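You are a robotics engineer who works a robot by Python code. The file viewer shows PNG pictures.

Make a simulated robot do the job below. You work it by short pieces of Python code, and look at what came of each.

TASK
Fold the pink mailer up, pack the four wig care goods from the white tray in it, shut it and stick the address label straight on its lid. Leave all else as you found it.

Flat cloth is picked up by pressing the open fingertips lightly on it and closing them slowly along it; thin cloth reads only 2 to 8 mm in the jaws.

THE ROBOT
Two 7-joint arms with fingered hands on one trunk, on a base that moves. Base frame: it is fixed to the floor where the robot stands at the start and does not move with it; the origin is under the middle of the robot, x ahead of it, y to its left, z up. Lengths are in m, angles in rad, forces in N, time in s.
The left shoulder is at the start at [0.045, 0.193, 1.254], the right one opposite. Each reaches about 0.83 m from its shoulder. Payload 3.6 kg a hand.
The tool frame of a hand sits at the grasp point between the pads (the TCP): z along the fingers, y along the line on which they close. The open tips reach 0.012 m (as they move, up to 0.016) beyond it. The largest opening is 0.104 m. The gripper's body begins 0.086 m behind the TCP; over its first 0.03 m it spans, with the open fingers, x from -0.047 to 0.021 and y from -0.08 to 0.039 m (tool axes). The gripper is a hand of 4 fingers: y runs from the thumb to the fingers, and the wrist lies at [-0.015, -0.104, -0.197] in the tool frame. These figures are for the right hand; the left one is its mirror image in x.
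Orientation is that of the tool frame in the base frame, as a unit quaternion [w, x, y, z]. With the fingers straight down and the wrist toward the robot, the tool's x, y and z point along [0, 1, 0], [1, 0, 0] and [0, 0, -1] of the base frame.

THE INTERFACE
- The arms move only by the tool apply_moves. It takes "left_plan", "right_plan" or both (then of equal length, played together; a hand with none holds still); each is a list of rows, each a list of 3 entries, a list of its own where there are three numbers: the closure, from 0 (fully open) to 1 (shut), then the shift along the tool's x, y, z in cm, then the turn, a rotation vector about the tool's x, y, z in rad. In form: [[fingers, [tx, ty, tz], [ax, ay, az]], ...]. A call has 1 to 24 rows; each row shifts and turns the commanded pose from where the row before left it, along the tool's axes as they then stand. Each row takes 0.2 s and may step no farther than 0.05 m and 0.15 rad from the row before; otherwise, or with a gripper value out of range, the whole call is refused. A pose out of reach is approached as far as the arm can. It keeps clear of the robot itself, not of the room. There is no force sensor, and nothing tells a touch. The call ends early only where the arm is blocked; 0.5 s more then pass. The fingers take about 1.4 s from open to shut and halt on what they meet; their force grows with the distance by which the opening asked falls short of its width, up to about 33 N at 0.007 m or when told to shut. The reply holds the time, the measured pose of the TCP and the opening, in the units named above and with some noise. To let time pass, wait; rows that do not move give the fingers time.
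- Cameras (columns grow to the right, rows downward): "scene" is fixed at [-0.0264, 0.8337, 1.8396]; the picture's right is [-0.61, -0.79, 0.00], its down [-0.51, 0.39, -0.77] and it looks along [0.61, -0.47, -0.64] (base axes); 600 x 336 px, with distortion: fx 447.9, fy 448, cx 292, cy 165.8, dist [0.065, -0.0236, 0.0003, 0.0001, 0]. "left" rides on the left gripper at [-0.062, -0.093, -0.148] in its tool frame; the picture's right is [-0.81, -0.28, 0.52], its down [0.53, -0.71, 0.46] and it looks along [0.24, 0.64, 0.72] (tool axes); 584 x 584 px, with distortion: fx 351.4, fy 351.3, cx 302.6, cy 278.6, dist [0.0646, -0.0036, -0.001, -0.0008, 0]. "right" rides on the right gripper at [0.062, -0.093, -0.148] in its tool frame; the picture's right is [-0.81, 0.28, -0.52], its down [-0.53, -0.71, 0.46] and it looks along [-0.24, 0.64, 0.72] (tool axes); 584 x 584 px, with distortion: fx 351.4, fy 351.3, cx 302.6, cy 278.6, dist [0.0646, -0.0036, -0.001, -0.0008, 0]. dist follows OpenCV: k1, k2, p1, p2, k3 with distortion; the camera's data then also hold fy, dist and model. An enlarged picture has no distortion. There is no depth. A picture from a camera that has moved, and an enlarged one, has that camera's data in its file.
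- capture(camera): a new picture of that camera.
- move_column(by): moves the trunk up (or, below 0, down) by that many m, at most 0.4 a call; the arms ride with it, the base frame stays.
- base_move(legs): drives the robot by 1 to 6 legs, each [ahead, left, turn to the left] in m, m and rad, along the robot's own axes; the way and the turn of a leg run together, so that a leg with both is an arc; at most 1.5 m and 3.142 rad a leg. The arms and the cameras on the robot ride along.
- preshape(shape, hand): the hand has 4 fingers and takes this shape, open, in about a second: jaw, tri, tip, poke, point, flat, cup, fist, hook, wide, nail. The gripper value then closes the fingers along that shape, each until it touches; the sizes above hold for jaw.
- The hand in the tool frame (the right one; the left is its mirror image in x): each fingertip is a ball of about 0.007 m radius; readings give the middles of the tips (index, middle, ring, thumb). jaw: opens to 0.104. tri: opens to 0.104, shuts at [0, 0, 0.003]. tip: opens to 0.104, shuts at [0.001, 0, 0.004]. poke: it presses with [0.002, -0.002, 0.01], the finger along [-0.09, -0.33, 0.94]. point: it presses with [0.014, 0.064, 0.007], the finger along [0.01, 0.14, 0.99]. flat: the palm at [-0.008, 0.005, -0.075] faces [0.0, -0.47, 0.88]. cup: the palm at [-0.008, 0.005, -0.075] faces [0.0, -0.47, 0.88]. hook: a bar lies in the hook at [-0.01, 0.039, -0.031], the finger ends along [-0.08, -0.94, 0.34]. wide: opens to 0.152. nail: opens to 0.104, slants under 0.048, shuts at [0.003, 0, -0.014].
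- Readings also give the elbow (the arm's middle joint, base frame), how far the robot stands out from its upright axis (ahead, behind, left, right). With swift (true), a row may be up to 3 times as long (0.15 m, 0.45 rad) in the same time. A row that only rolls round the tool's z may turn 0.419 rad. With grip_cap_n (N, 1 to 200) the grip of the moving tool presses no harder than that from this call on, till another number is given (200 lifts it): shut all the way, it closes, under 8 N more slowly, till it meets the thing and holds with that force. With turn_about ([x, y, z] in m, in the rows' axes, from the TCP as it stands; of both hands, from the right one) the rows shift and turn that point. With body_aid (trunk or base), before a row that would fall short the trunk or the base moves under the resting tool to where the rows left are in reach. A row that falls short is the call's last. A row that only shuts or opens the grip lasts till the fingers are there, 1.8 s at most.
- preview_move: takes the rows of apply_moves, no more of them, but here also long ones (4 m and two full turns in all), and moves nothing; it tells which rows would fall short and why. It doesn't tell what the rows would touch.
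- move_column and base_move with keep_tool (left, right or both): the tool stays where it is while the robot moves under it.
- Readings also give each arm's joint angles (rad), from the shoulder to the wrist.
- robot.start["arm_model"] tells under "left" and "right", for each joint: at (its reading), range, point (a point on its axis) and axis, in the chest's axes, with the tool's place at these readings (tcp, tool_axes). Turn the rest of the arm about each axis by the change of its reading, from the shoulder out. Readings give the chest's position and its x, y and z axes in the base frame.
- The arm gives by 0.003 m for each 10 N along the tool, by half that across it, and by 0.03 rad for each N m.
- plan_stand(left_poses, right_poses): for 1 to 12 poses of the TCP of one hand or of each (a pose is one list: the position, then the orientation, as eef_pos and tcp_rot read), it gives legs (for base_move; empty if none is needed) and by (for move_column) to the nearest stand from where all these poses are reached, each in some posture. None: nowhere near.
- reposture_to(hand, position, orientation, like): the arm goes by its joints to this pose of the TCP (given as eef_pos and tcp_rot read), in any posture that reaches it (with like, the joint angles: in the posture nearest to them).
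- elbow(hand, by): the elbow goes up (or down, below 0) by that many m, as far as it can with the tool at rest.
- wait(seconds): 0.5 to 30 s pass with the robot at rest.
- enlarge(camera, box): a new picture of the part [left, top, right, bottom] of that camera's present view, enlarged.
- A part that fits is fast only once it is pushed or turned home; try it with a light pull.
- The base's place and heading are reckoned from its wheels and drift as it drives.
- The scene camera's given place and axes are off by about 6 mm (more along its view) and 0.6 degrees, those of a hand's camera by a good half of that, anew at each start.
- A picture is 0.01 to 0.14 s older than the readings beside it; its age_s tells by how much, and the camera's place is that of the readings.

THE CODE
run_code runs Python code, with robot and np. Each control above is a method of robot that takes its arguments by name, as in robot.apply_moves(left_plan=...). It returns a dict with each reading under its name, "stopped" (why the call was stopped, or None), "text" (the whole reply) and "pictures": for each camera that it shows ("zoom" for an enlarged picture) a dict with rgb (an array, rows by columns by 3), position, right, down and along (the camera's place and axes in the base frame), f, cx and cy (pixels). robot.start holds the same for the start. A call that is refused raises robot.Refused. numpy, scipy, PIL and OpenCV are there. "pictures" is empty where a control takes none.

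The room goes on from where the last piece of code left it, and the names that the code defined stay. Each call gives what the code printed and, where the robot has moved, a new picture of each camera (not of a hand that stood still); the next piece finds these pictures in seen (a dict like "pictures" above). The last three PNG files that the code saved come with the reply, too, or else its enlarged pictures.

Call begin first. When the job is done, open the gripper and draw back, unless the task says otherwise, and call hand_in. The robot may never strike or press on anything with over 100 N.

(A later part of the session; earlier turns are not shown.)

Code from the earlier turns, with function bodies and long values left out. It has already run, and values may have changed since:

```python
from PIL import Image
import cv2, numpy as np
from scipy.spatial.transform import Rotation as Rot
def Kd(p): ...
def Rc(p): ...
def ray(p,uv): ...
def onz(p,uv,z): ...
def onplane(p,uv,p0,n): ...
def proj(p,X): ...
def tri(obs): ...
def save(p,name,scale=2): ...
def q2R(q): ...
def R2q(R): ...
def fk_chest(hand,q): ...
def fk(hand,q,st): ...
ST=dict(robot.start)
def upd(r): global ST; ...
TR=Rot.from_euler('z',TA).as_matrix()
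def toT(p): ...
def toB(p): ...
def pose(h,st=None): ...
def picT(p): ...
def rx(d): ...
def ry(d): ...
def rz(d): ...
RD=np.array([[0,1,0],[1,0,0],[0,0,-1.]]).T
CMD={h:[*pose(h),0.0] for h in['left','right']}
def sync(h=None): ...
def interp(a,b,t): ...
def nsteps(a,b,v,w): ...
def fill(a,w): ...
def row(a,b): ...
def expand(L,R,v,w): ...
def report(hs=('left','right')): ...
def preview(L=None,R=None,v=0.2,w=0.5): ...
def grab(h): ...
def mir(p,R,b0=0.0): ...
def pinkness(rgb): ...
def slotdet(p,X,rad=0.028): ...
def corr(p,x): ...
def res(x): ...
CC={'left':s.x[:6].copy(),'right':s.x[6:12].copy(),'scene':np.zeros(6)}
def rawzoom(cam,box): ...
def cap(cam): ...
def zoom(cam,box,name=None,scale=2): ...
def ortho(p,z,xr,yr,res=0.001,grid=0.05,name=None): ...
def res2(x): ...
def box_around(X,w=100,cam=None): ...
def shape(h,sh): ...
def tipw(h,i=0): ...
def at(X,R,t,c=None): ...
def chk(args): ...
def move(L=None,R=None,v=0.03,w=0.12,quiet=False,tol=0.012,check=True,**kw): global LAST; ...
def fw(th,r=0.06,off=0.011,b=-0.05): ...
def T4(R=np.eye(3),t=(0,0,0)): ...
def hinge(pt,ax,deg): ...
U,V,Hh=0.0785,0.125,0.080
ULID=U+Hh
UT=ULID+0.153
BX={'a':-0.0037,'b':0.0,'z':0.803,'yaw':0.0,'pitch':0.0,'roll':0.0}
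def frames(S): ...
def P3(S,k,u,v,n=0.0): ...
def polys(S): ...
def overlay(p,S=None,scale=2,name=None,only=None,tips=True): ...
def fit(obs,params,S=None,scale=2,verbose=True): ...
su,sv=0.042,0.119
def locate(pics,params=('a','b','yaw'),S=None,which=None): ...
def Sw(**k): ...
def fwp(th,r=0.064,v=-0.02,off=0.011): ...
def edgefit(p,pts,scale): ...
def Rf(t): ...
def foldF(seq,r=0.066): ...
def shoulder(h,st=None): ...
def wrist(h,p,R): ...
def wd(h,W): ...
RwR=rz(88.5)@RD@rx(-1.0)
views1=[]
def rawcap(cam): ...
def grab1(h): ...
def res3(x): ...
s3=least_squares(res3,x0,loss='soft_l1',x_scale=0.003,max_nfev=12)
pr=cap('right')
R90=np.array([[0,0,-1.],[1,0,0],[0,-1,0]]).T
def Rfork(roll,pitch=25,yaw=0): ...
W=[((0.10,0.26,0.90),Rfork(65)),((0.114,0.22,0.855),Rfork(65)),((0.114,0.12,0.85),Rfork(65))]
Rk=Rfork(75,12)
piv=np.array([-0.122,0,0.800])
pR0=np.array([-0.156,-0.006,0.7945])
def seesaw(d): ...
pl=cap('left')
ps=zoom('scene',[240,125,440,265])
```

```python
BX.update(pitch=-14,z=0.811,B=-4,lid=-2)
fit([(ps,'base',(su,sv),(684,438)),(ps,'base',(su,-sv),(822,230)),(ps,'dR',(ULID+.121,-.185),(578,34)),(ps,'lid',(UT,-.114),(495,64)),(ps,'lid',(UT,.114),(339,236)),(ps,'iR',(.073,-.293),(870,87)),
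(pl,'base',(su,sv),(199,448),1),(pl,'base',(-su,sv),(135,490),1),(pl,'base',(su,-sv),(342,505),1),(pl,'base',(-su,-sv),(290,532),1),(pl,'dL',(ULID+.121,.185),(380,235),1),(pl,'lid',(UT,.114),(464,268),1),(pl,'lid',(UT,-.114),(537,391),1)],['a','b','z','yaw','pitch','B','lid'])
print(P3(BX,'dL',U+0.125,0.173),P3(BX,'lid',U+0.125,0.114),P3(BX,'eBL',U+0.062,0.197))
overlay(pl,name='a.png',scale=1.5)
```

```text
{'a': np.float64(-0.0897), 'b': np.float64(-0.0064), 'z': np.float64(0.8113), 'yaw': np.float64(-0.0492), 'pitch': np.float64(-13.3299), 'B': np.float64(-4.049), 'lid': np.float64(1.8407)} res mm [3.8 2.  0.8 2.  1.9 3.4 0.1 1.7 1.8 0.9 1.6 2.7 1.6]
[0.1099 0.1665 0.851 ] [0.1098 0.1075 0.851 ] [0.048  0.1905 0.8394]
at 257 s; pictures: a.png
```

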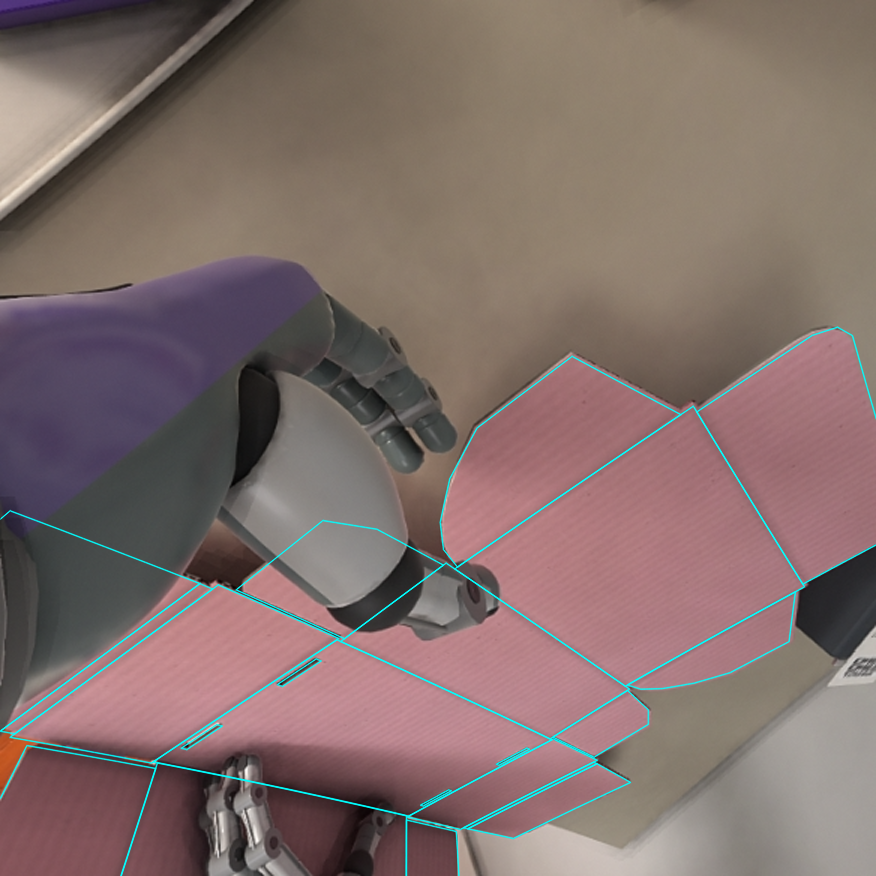

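```python
move(L=[((0.113,0.205,0.90),Rk),((0.113,0.205,0.858),Rk)],v=0.015)
move(L=((0.113,0.135,0.858),Rk),v=0.012)
pl=cap('left');overlay(pl,name='a.png',scale=1.5);pr=cap('right');
move(R=[seesaw(d) for d in(10,5)]+[(pR0+[0,0,0.04],RwR),((-0.075,-0.006,0.84),RwR),((-0.075,-0.006,0.80),RwR)],v=0.015,w=0.04)
move(R=((-0.075,-0.006,0.789),RwR),v=0.006)
BX.update(pitch=0,z=0.8026,B=15,lid=0)
overlay(cap('left'),name='b.png',scale=1.5);overlay(zoom('scene',[240,125,440,265]),name='c.png')
```

```text
left p [0.1114 0.204  0.8591] err mm [-1.6 -1.   1.1] rot err [-0.4  0.   0.2] w 0.0474 q [ 1.11  0.31 -0.39  0.71  1.25 -1.31  1.27]
left p [0.1122 0.1352 0.8576] err mm [-0.8  0.2 -0.4] rot err [-0.2  0.1  0.3] w 0.0474 q [ 1.08  0.22 -0.43  0.8   1.18 -1.25  1.41]
right p [-0.0766 -0.0056  0.8004] err mm [-1.6  0.4  0.4] rot err [ 0.3  0.  -0.3] w 0.1518 q [ 0.82  0.63 -0.82  1.61  1.33 -1.13 -1.03]
right p [-0.0754 -0.0048  0.7944] err mm [-0.4  1.2  5.4] rot err [ 0.1 -0.5 -0.3] w 0.1518 q [ 0.81  0.63 -0.83  1.59  1.32 -1.12 -1.04]
at 265 s; pictures: scene, right, left, a.png, b.png, c.png
```

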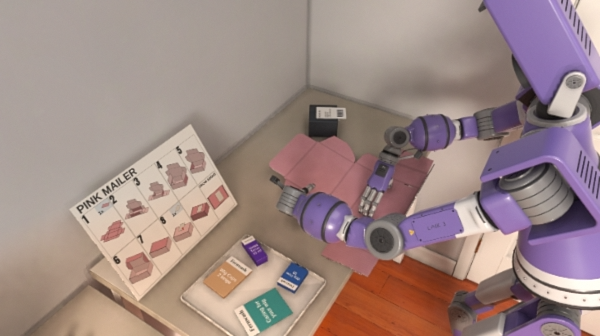

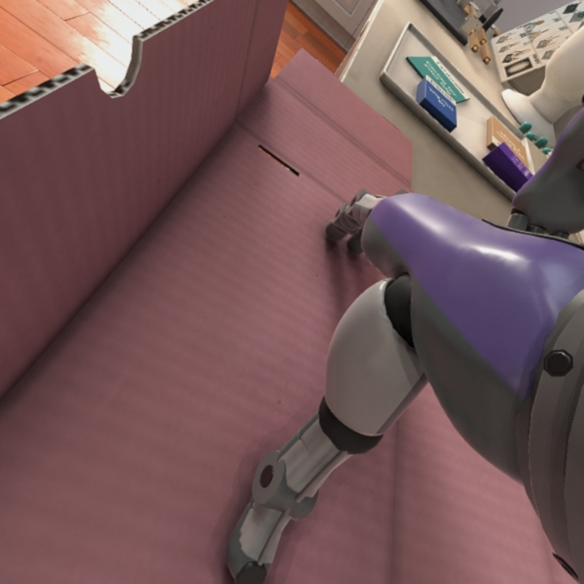

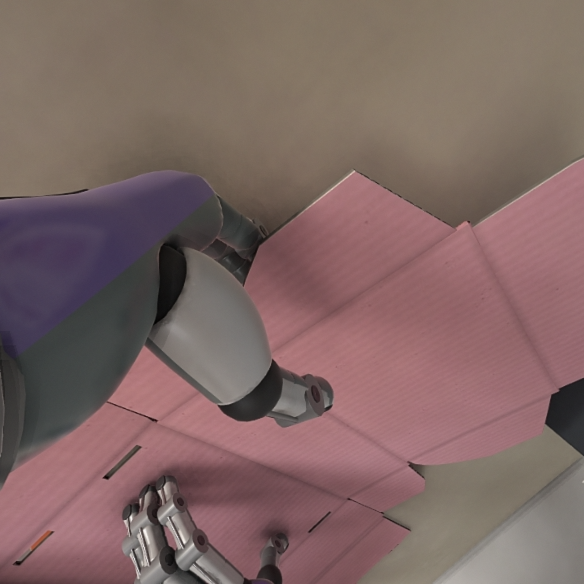

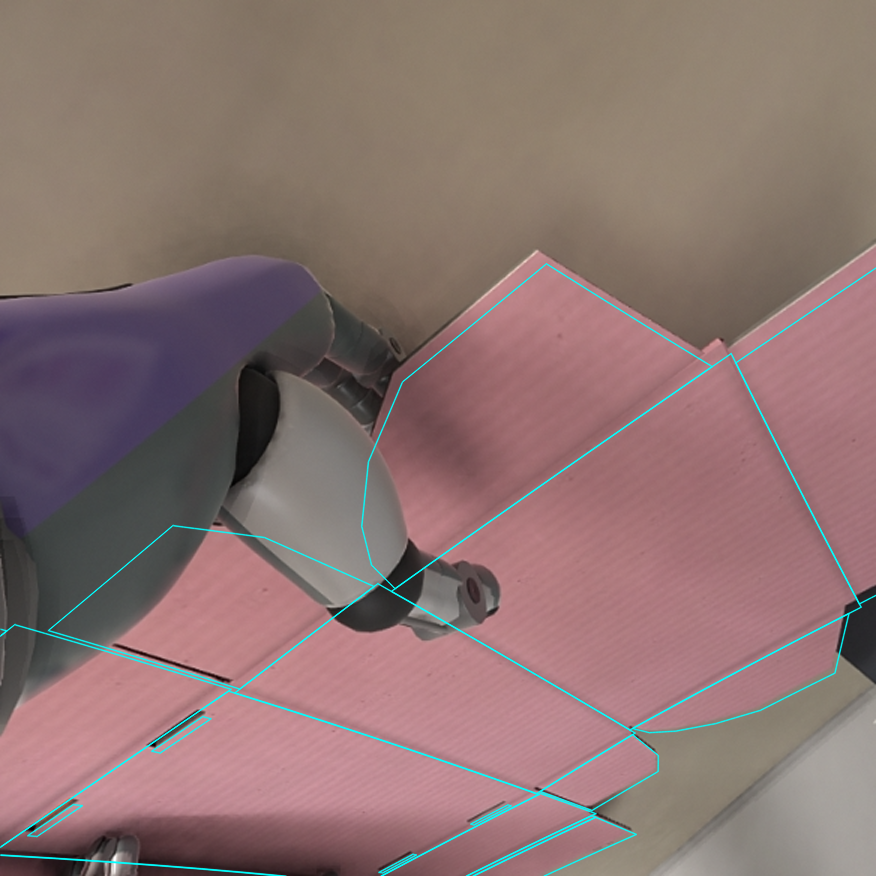

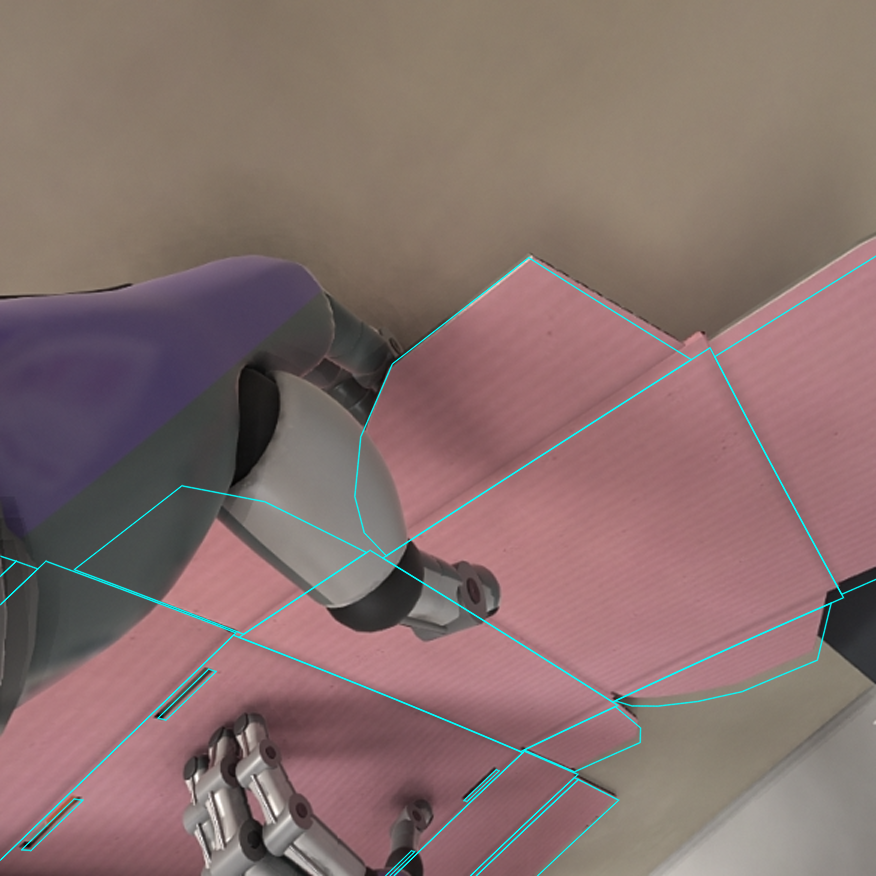

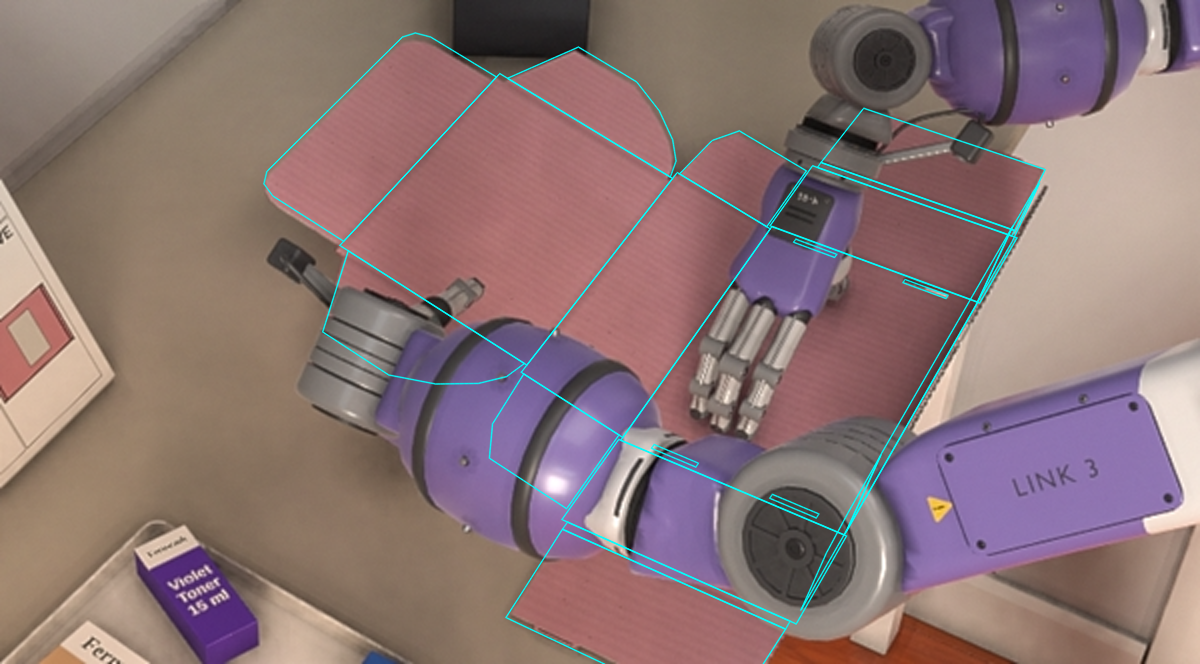

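```python
locate([cap('left')])
tM=np.array(ST['left_fingertips'][1])
def Meq(th): return th if th<22 else 22+0.2*(th-22)
def forkwp(th,d=0.118,v=0.124,S=None,pitch=None,t=None,n=-0.011):
    e=(d-0.08)/d*1.07*Meq(th);S=dict(S or BX);S.update(B=th,lid=e,pitch=0,roll=0);ph=th+e
    R=Rfork(max(-10,90-ph+3),pitch if pitch is not None else min(20,12+th*0.1),S['yaw'])
    return at(P3(S,'lid',U+d,v,n),R,tM if t is None else t)
print(forkwp(14),CMD['left'])
W=[forkwp(20,v=0.135),forkwp(30,v=0.128)]+[forkwp(t) for t in(42,54,65,75)]
wd('left',W);print(preview(L=W))
```

```text
{'a': np.float64(-0.0907), 'b': np.float64(-0.0035), 'yaw': np.float64(0.175)} res mm [2.5 0.6 3.4]
(array([0.107 , 0.1171, 0.8567]), array([[-0.9623,  0.272 ,  0.003 ],
       [ 0.0603,  0.2238, -0.9728],
       [-0.2653, -0.9359, -0.2317]]), None) [array([0.113, 0.135, 0.858]), array([[-0.9659,  0.2588,  0.    ],
       [ 0.0538,  0.2008, -0.9781],
       [-0.2532, -0.9448, -0.2079]]), 0.55]
left wrist [0.043 0.297 1.005] dist 0.546
left wrist [0.012 0.291 1.014] dist 0.514
left wrist [-0.024  0.289  1.019] dist 0.48
left wrist [-0.059  0.293  1.017] dist 0.451
left wrist [-0.09   0.299  1.008] dist 0.431
left wrist [-0.114  0.306  0.996] dist 0.419
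every row is in reach
left fingertips at the last pose, as now bent (base frame): [[0.681, 0.115, 0.934], [0.677, 0.12, 0.918], [0.672, 0.127, 0.905], [0.623, 0.093, 0.936]]
at 265 s; pictures: scene
```

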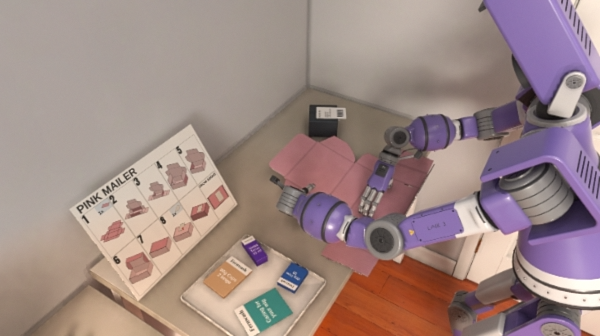

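```python
move(L=W,v=0.03,w=0.13);report(['right'])
BX.update(B=75,lid=11)
pl=cap('left');overlay(pl,name='a.png',scale=1.5);overlay(cap('right'),name='b.png',scale=1.5);overlay(zoom('scene',[240,90,460,250]),name='c.png')
```

```text
left p [-0.0076  0.1191  0.9318] err mm [ 0.2 -0.2 -0.5] rot err [ 0.1 -0.   0.2] w 0.0464 q [ 0.48  0.53 -0.44  1.81  1.22 -0.59  0.73]
right p [-0.0755 -0.0043  0.7953] err mm [-0.5  1.7  6.3] rot err [ 0.1 -0.5 -0.4] w 0.1518 q [ 0.81  0.62 -0.83  1.58  1.33 -1.12 -1.04]
at 267 s; pictures: scene, left, a.png, b.png, c.png
```

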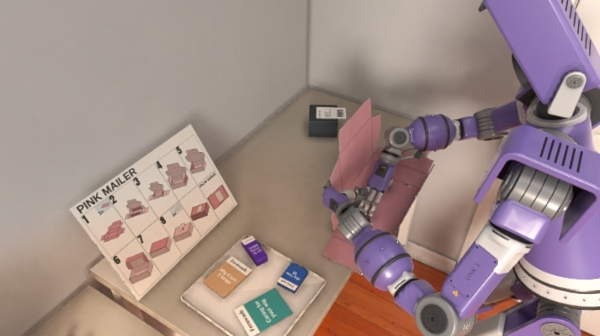

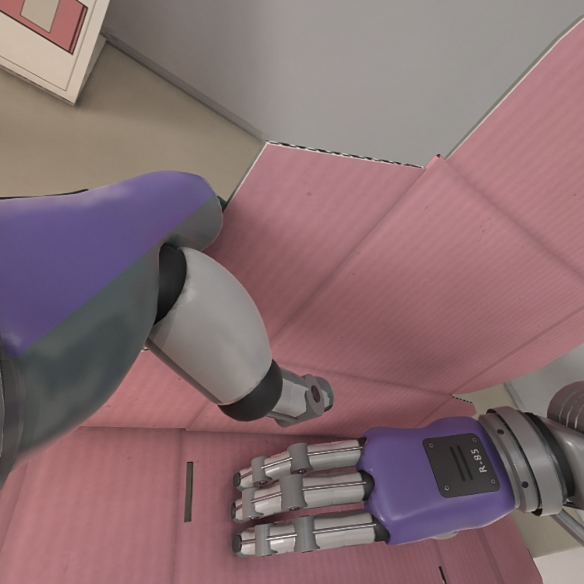

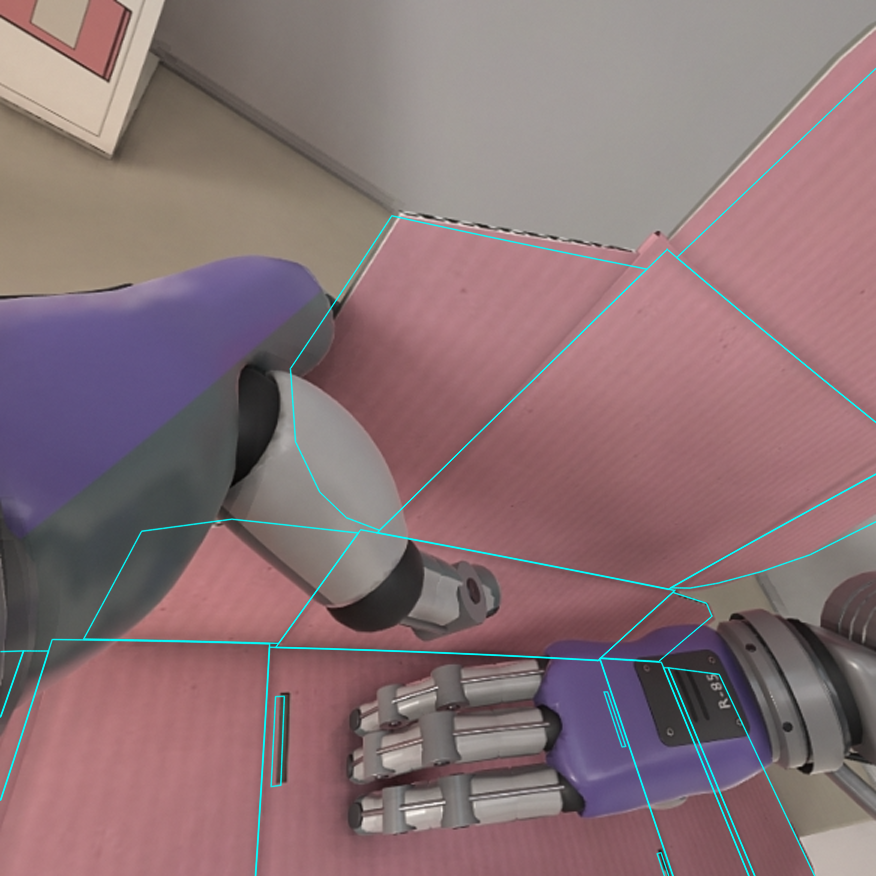

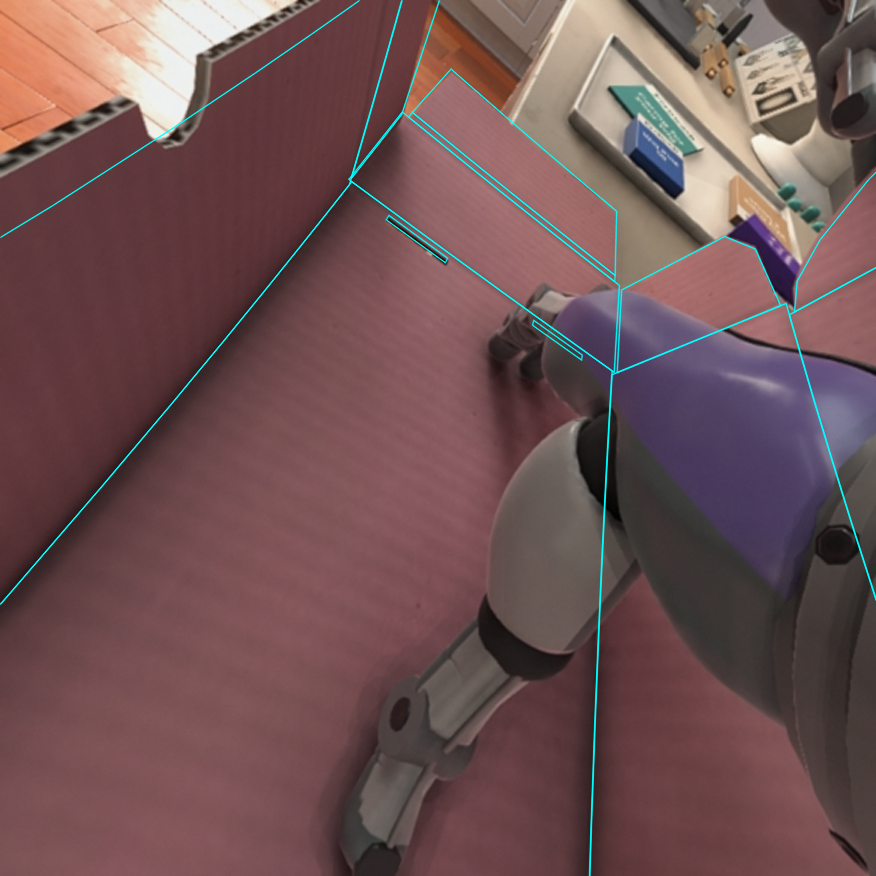

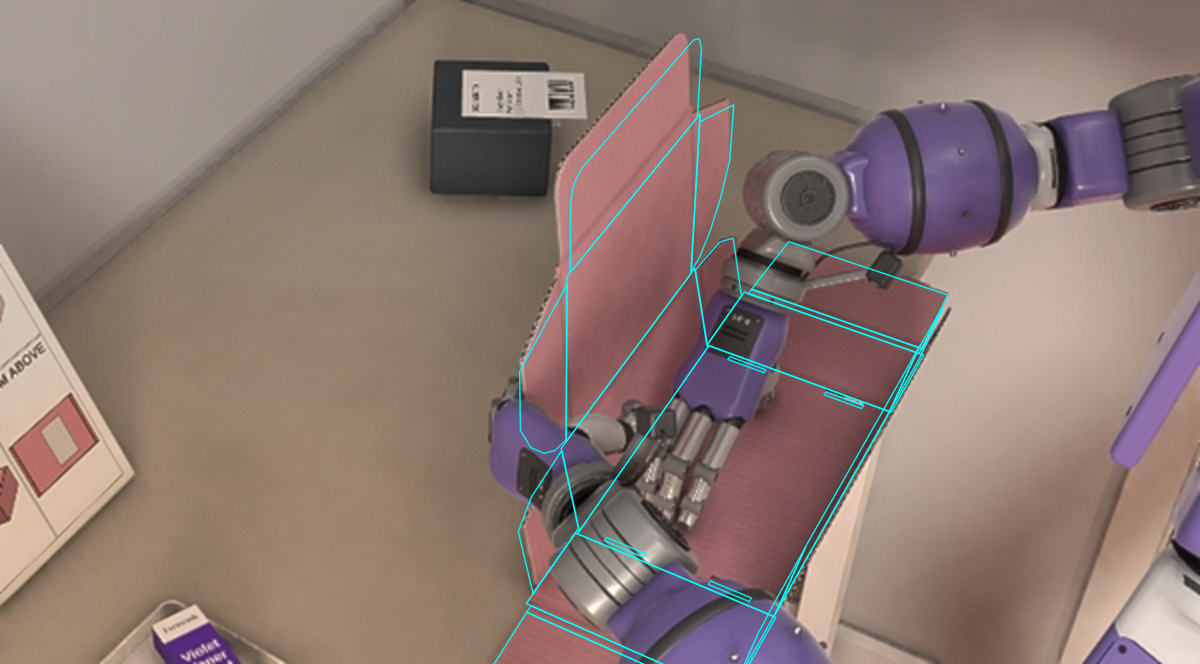

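```python
pr=cap('right')
move(L=[forkwp(t) for t in(62,50,36)],v=0.02)
pl=cap('left');pr2=cap('right')
S0_=Sw(a=-0.0167,b=-0.0065,yaw=-0.36,B=0,lid=0)
tiles=[]
for i in(0,2,4,9,11,12):
    h,p,_=views1[i];q=corr(p,CC[h]);uv=proj(q,P3(dict(S0_,F=84),'F',-U-Hh,0))[0]*4
    im=overlay(q,dict(S0_,F=87),4,only=['F']);im2=overlay(q,dict(S0_,F=80),4,only=['F']);im=np.maximum(im,im2)
    x,y=int(np.clip(uv[0],150,2336-150)),int(np.clip(uv[1],150,2336-150));tiles.append(im[y-150:y+150,x-150:x+150])
Image.fromarray(np.vstack([np.hstack(tiles[:3]),np.hstack(tiles[3:])])).save('a.png')
S1=dict(BX);fit([(pr,'F',(-U-Hh,-.010),(137,103),1.5),(pr,'F',(-U-Hh,.010),(210,62),1.5)],['F'],S1)
overlay(pl,Sw(B=42,lid=0),name='b.png',scale=1.5)
```

```text
left p [0.0745 0.1161 0.8989] err mm [-0.4 -0.2 -0.1] rot err [-0.2 -0.2  0.2] w 0.0477 q [ 0.81  0.35 -0.45  1.4   1.07 -1.04  1.37]
{'F': np.float64(77.1549)} res mm [2.4 0.9]
at 270 s; pictures: scene, left, a.png, b.png
```

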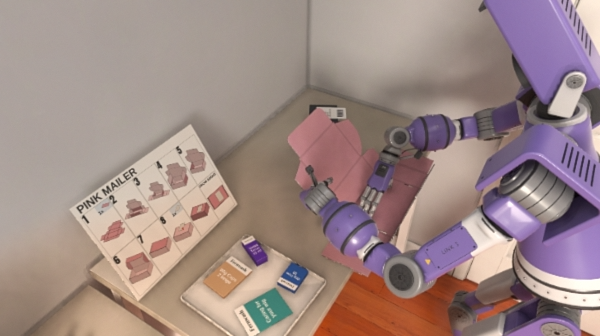

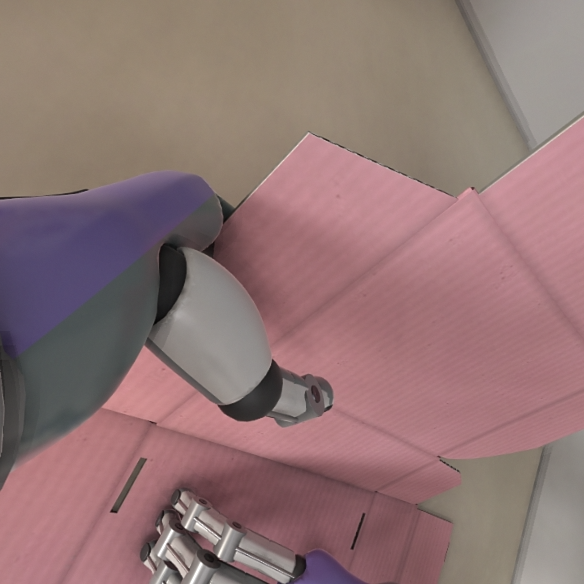

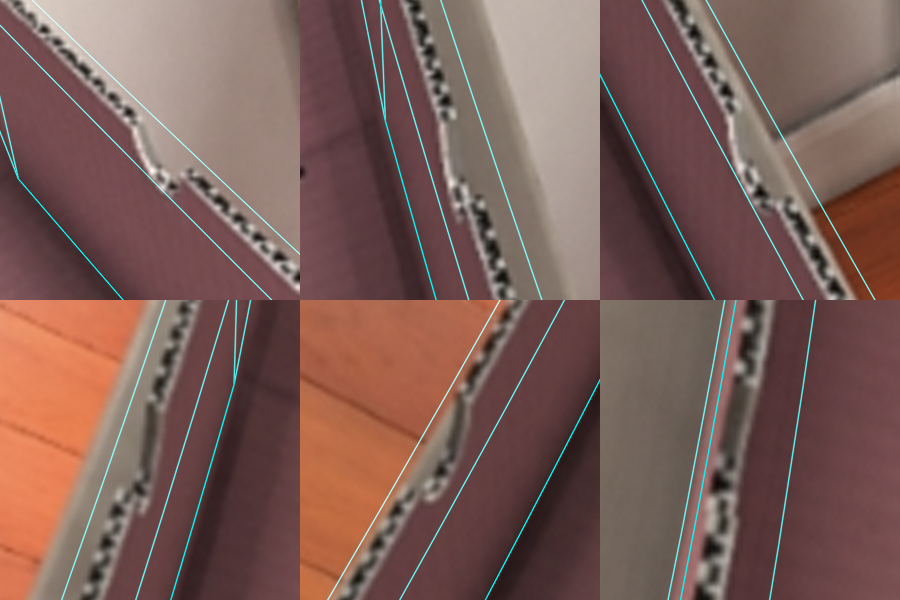

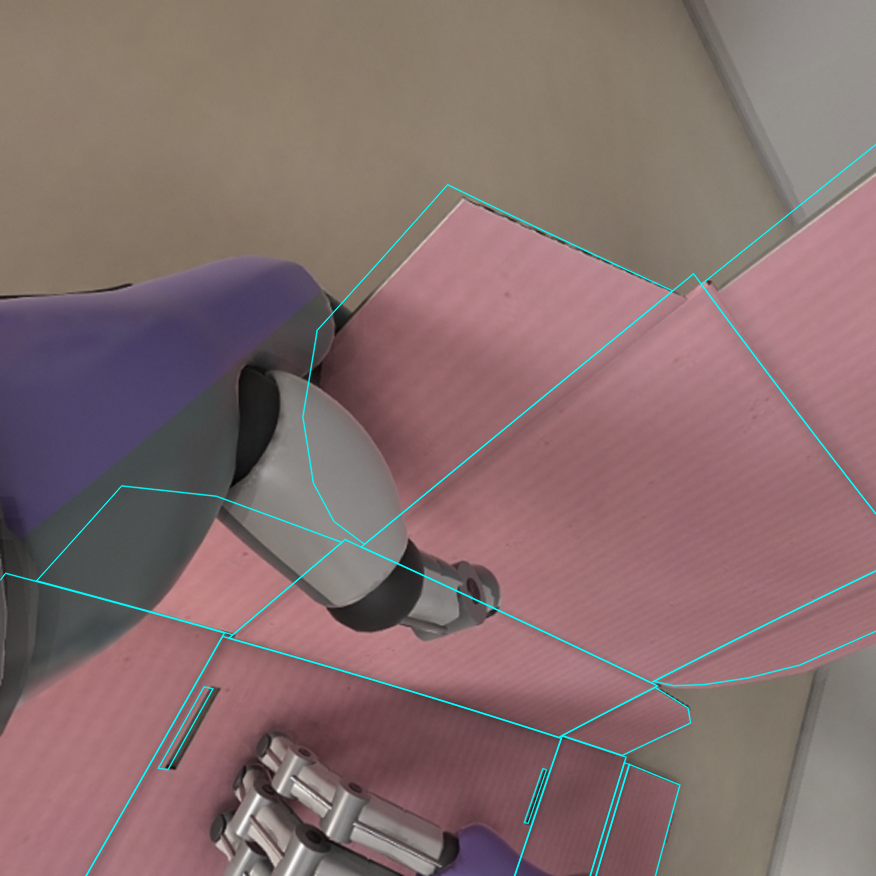

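```python
z1=zoom('right',[40,0,200,160]);y1=zoom('left',[380,100,540,260])
upd(robot.wait(seconds=20))
z2=zoom('right',[40,0,200,160]);y2=zoom('left',[380,100,540,260])
Image.fromarray(np.vstack([np.hstack([z1['rgb'],z2['rgb']]),np.hstack([y1['rgb'],y2['rgb']])])).save('a.png')
for a,b in((z1,z2),(y1,y2)):
    print(cv2.phaseCorrelate(cv2.cvtColor(a['rgb'],cv2.COLOR_RGB2GRAY).astype(float),cv2.cvtColor(b['rgb'],cv2.COLOR_RGB2GRAY).astype(float)))
```

```text
((0.04907397725139617, 1.309746277249758), 0.682449465638729)
((-0.5436409008178202, -0.07412124851310864), 1.0473927781210035)
at 290 s; pictures: scene, a.png
```

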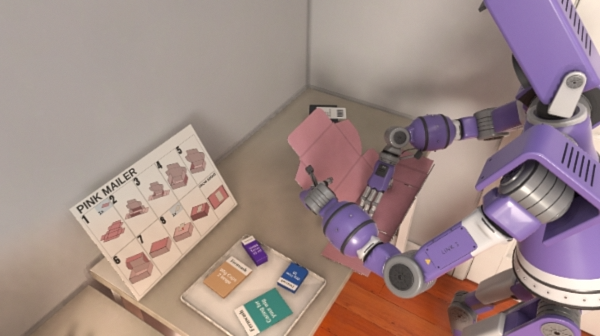

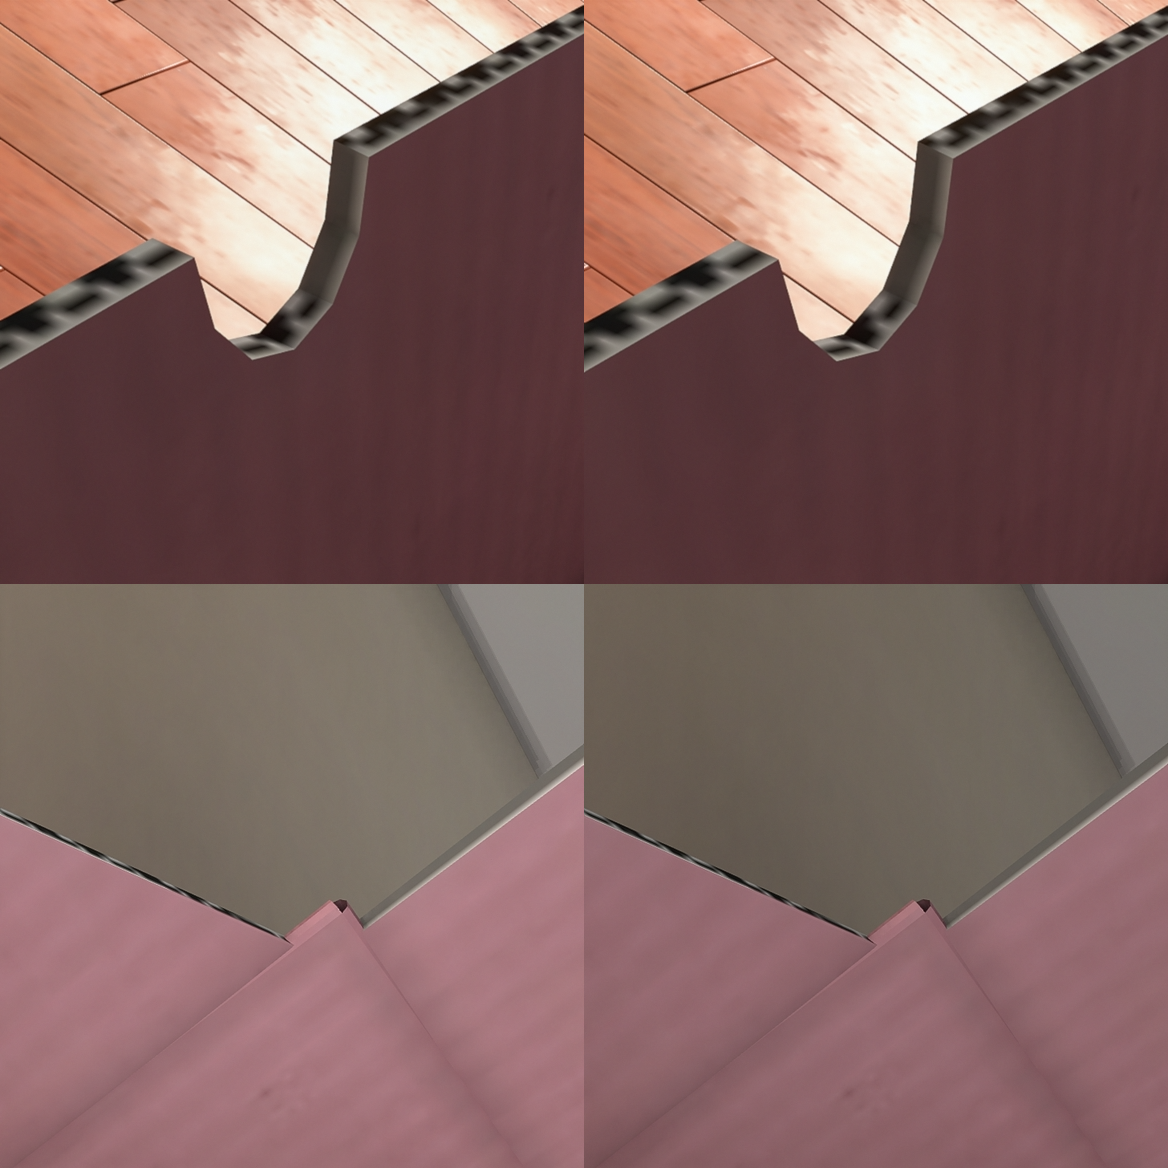

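```python
pl=cap('left');BX.update(B=44,lid=0,F=77)
fit([(pl,'lid',(UT,.114),(472,192),1),(pl,'dL',(ULID+.121,.185),(309,133),1),(pl,'B',(ULID,-.118),(441,458),1)],['B','lid'])
def Rlid(S,psi=15,att=0):
    Fm=frames(S)['lid'][:3,:3];y=-Fm[:,2];z=-Fm[:,1]*np.cos(np.radians(psi))-Fm[:,0]*np.sin(np.radians(psi))
    return np.stack([np.cross(y,z),y,z],1)@rx(att)
DP=0.128
pP=P3(BX,'lid',U+DP,0.128,-0.0013);print(pP,CMD['left'][0],np.degrees(Rot.from_matrix(Rlid(BX)@CMD['left'][1].T).as_rotvec()))
move(L=(pP,Rlid(BX),0.55),v=0.01)
move(L=(None,None,1.0),grip_cap_n=20)
print(ST['left_fingertips'])
move(R=[((-0.075,-0.006,0.82),RwR),((-0.085,-0.02,0.91),RwR),((-0.09,-0.10,0.93),rz(50)@RD)],quiet=True)
shape('right','flat');print(ST['right_fingertips'])
tR=np.array(ST['right_fingertips'][2])
Rs=rz(35)@ry(-22)@RD
W=[at((-0.10,0.0,0.93),rz(45)@ry(-12)@RD,tR),at((-0.215,0.05,0.915),Rs,tR),at((-0.215,0.09,0.862),Rs,tR),at((-0.198,0.102,0.862),Rs,tR)]
wd('right',W);print(preview(R=W))
```

```text
{'B': np.float64(43.8445), 'lid': np.float64(1.0494)} res mm [0.5 3.5 4.7]
[0.0801 0.1251 0.891 ] [0.0749 0.1163 0.899 ] [ -5.2694  -1.8291 -11.2721]
left p [0.081  0.1231 0.8921] err mm [ 0.9 -2.   1.1] rot err [-0.4 -0.1 -0.2] w 0.0473 q [ 0.92  0.31 -0.42  1.08  1.36 -1.12  0.92]
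left p [0.0808 0.123  0.8916] err mm [ 0.8 -2.1  0.6] rot err [-0.1 -0.1  0. ] w 0.0096 q [ 0.92  0.31 -0.42  1.09  1.36 -1.12  0.92]
[[-0.006, 0.014, 0.0032], [0.0116, 0.0131, 0.0027], [0.0272, 0.0121, -0.0001], [-0.0007, 0.0004, -0.0003]]
[[0.0113, 0.0971, -0.0248], [-0.0108, 0.1041, -0.0172], [-0.0316, 0.0947, -0.0219], [0.052, 0.0493, -0.0451]]
right wrist [-0.275 -0.152  1.06 ] dist 0.262
right wrist [-0.43  -0.08   1.003] dist 0.254
right wrist [-0.43 -0.04  0.95] dist 0.312
right wrist [-0.413 -0.028  0.95 ] dist 0.316
right hand would fall short: row 2, 3 (row 2: the arm would meet the robot's body; short by 0.02 m and 0.035 rad; another posture of the arm reaches the last pose; with body_aid the robot looks for a place from which the rows are in reach)
right fingertips at the last pose, as now bent (base frame): [[0.442, 0.049, 0.866], [0.466, 0.045, 0.861], [0.477, 0.025, 0.862], [0.381, 0.03, 0.867]]
at 298 s; pictures: scene, right, left
```

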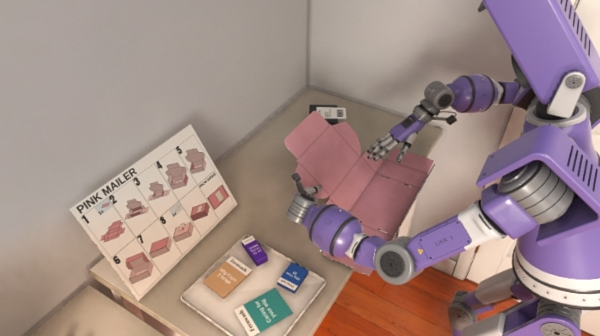

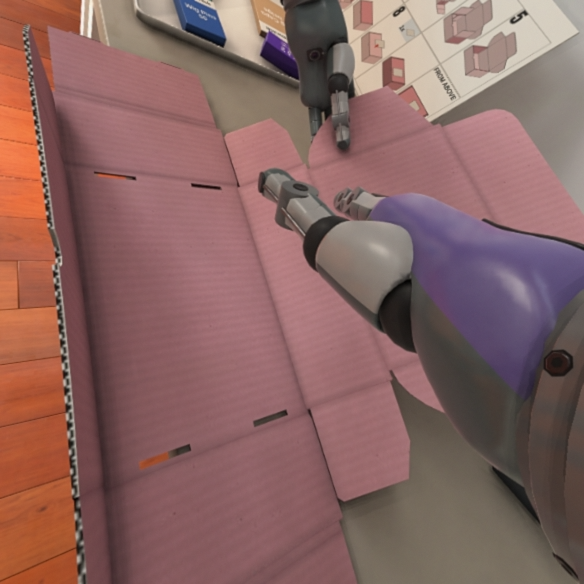

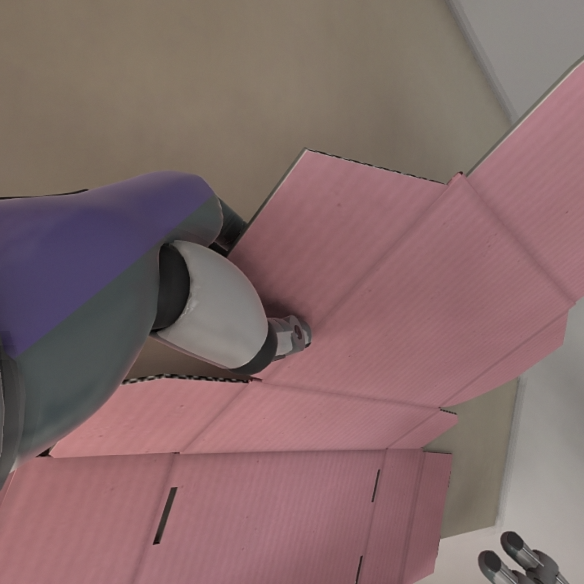

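```python
p=CMD['left'][0]+[0.06,0,0];wd('left',[(p,CMD['left'][1])])
move(L=(p,None,None),v=0.01)
BX['a']+=0.06
pr=cap('right');pl=cap('left');locate([pr,pl])
overlay(pr,name='b.png',scale=1.5);overlay(pl,name='a.png',scale=1.5)
Rs=rz(45)@ry(-22)@RD
W=[at((-0.08,0.0,0.93),rz(50)@ry(-12)@RD,tR),at((-0.15,0.03,0.915),Rs,tR),at((-0.155,0.07,0.862),Rs,tR),at((-0.138,0.102,0.862),Rs,tR)]
wd('right',W);print(preview(R=W))
```

```text
left wrist [0.092 0.319 0.991] dist 0.596
left p [0.14   0.1241 0.8934] err mm [-0.1 -1.   2.4] rot err [-0.1 -0.1  0. ] w 0.0086 q [ 1.23  0.16 -0.39  0.49  1.41 -1.13  0.62]
{'a': np.float64(-0.0419), 'b': np.float64(0.0134), 'yaw': np.float64(-4.0427)} res mm [1.7 1. ]
right wrist [-0.241 -0.166  1.06 ] dist 0.288
right wrist [-0.339 -0.135  1.003] dist 0.275
right wrist [-0.344 -0.095  0.95 ] dist 0.321
right wrist [-0.327 -0.063  0.95 ] dist 0.329
every row is in reach
right fingertips at the last pose, as now bent (base frame): [[0.494, 0.064, 0.866], [0.519, 0.065, 0.865], [0.534, 0.048, 0.865], [0.449, 0.035, 0.871]]
at 300 s; pictures: scene, right, left, b.png, a.png
```

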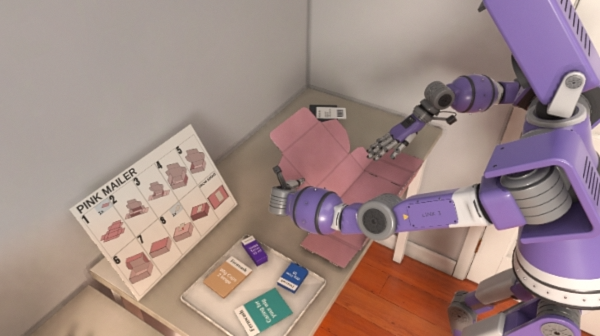

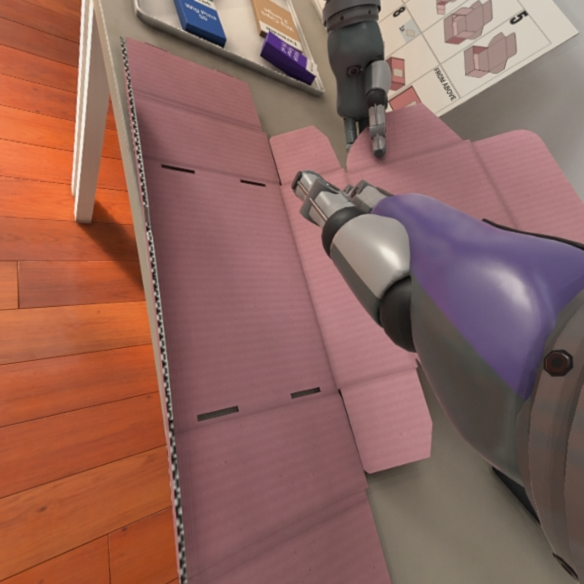

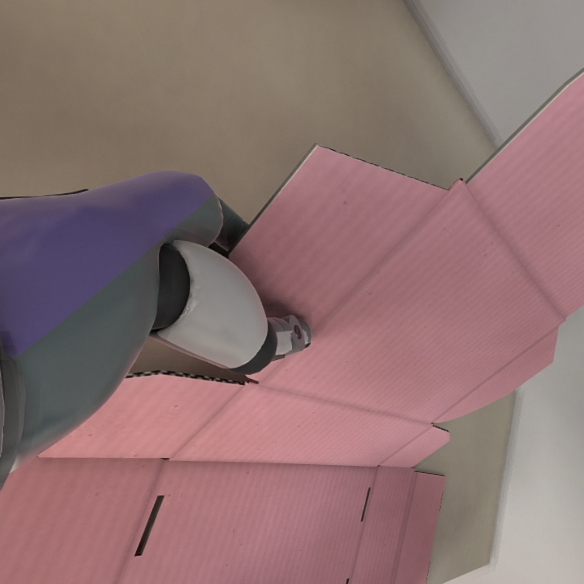

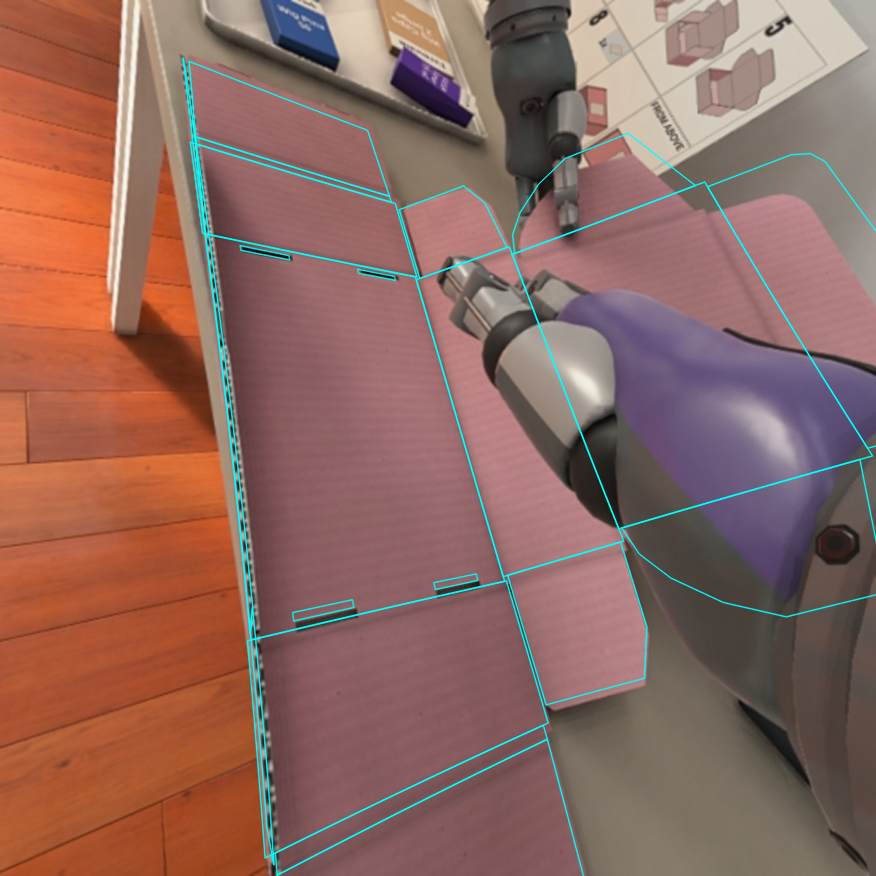

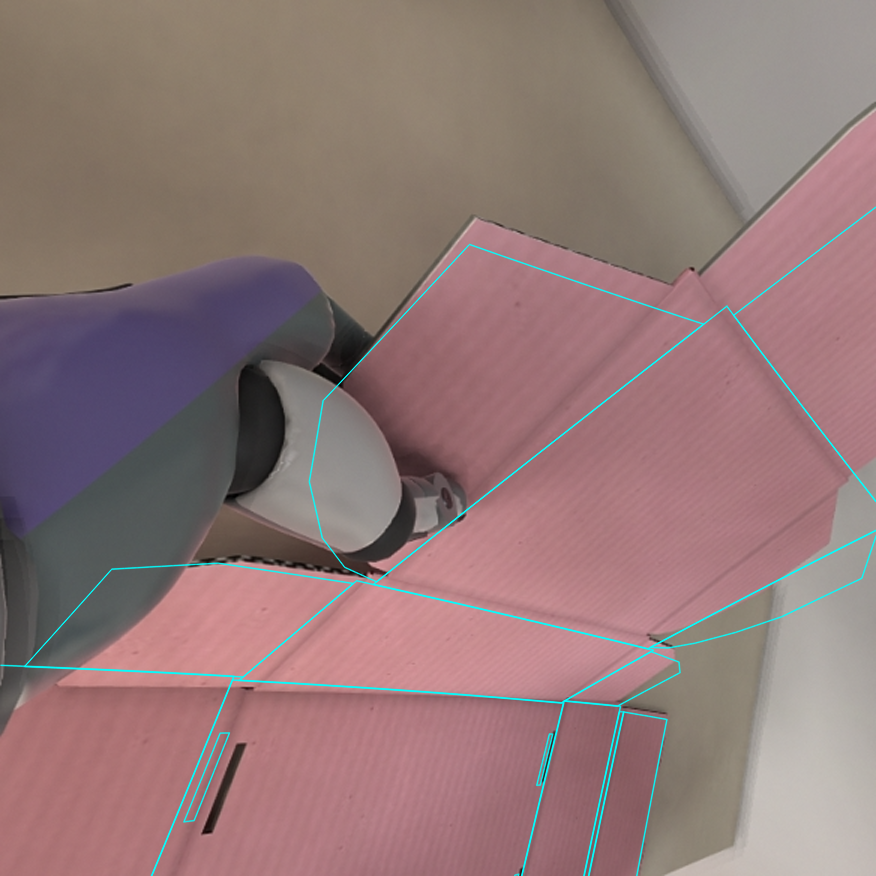

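```python
fit([(pr,'base',(-su,sv),(178,168),1),(pr,'base',(su,sv),(253,183),1),(pr,'base',(-su,-sv),(218,413),1),(pr,'base',(su,-sv),(305,393),1),(pl,'base',(su,sv),(149,526),1),(pl,'base',(su,-sv),(365,504),1),
(pl,'lid',(UT,.114),(460,181),1),(pl,'lid',(UT,-.114),(565,319),1),(pl,'B',(ULID,-.118),(432,423),1),(pr,'lid',(UT,.114),(473,140),1),(pr,'eBR',(U+.003,-.197),(368,473),1),(pr,'eBR',(U+.062,-.197),(430,457),1)],['a','b','z','yaw','pitch','roll','B','lid'])
fit([(pl,'dL',(ULID+.121,.185),(316,145),1),(pr,'dL',(ULID+.121,.185),(418,104),1)],['dL'])
overlay(pl,name='a.png',scale=1.5)
Fm=frames(BX)['lid'];print(np.linalg.inv(Fm)@np.r_[pose('left')[0],1])
```

```text
{'a': np.float64(-0.0421), 'b': np.float64(0.008), 'z': np.float64(0.8056), 'yaw': np.float64(-3.4291), 'pitch': np.float64(-1.0746), 'roll': np.float64(1.7983), 'B': np.float64(36.3857), 'lid': np.float64(-0.8729)} res mm [0.6 1.6 0.8 1.6 0.4 1.1 2.3 1.1 0.4 5.8 2.6 0.3]
{'dL': np.float64(-1.6273)} res mm [2.2 5.1]
[0.205  0.1294 0.0074 1.    ]
at 300 s; pictures: a.png
```

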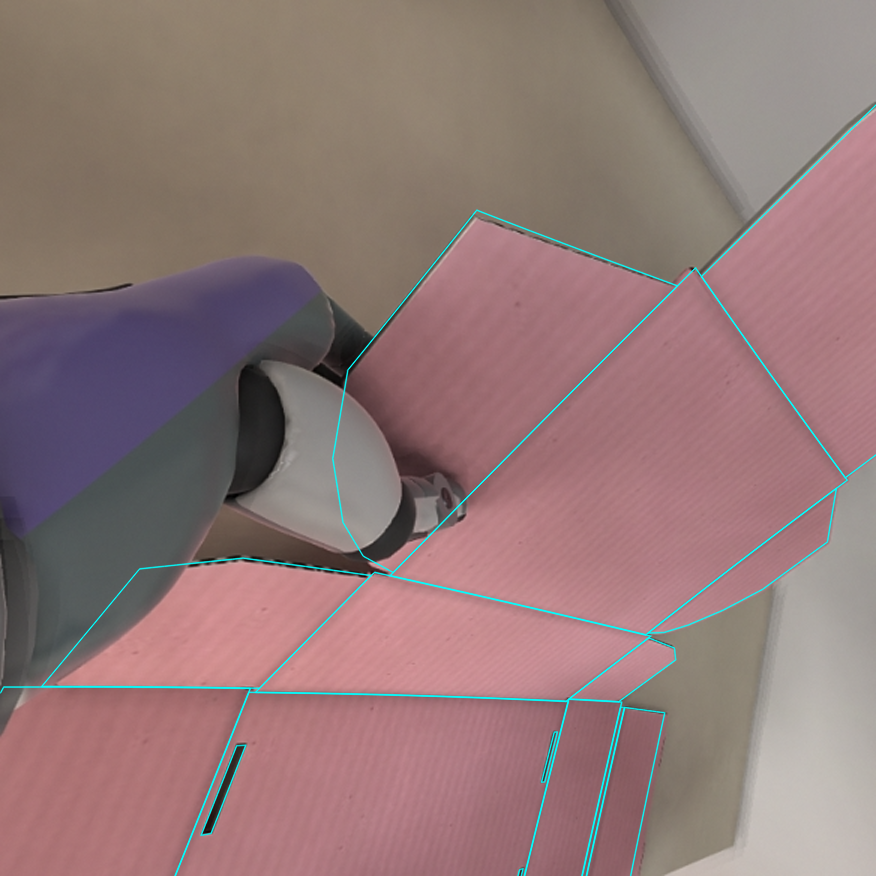

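```python
BX.update(z=0.8026,pitch=0,roll=0,dL=0,b=0.005,a=-0.040,yaw=-3)
def MB(th,rest=42,mx=75): return th-rest if th<mx else Meq(th)
def sqz(th,att=0,a=None):
    m=max(0,MB(th));S=Sw(B=th,lid=0.33*m,F=77+0.5*m)
    if a is not None: S['a']=a
    return (P3(S,'lid',0.205,0.129,0.007),Rlid(S,att=att),None),at(P3(S,'F',-U-0.06,0.108,-0.011),Rs,tR)
l,r_=sqz(42)
W=[at((-0.08,0.0,0.93),rz(50)@ry(-12)@RD,tR),at((-0.15,0.03,0.915),Rs,tR),at((-0.16,0.07,0.862),Rs,tR),(r_[0]+[-0.012,-0.003,0],Rs)]
move(R=W,v=0.02)
P=[sqz(t) for t in(42,50,58,66,75)]
move(L=[x[0] for x in P],R=[x[1] for x in P],v=0.012,w=0.08)
BX.update(B=75,lid=11,F=93)
pl=cap('left');pr=cap('right')
overlay(pl,name='a.png',scale=1.5);overlay(pr,name='b.png',scale=1.5);overlay(zoom('scene',[220,90,440,270]),name='c.png')
```

```text
right p [-0.2276  0.0823  0.8041] err mm [-0.1  1.1  1.3] rot err [-0.   0.1  0. ] w 0.0961 q [-0.12  0.54 -0.63  2.18  0.13 -0.48 -0.01]
left p [0.0641 0.129  0.9271] err mm [1.8 0.2 0.3] rot err [ 0.1 -0.   0.2] w 0.0081 q [ 0.67  0.3  -0.24  1.36  1.53 -0.86  0.22]
right p [-0.2001  0.0841  0.8076] err mm [-1.2  0.7  0.2] rot err [ 0.2 -0.   0.1] w 0.0961 q [-0.02  0.53 -0.64  2.15  0.19 -0.52 -0.01]
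at 307 s; pictures: scene, right, left, a.png, b.png, c.png
```

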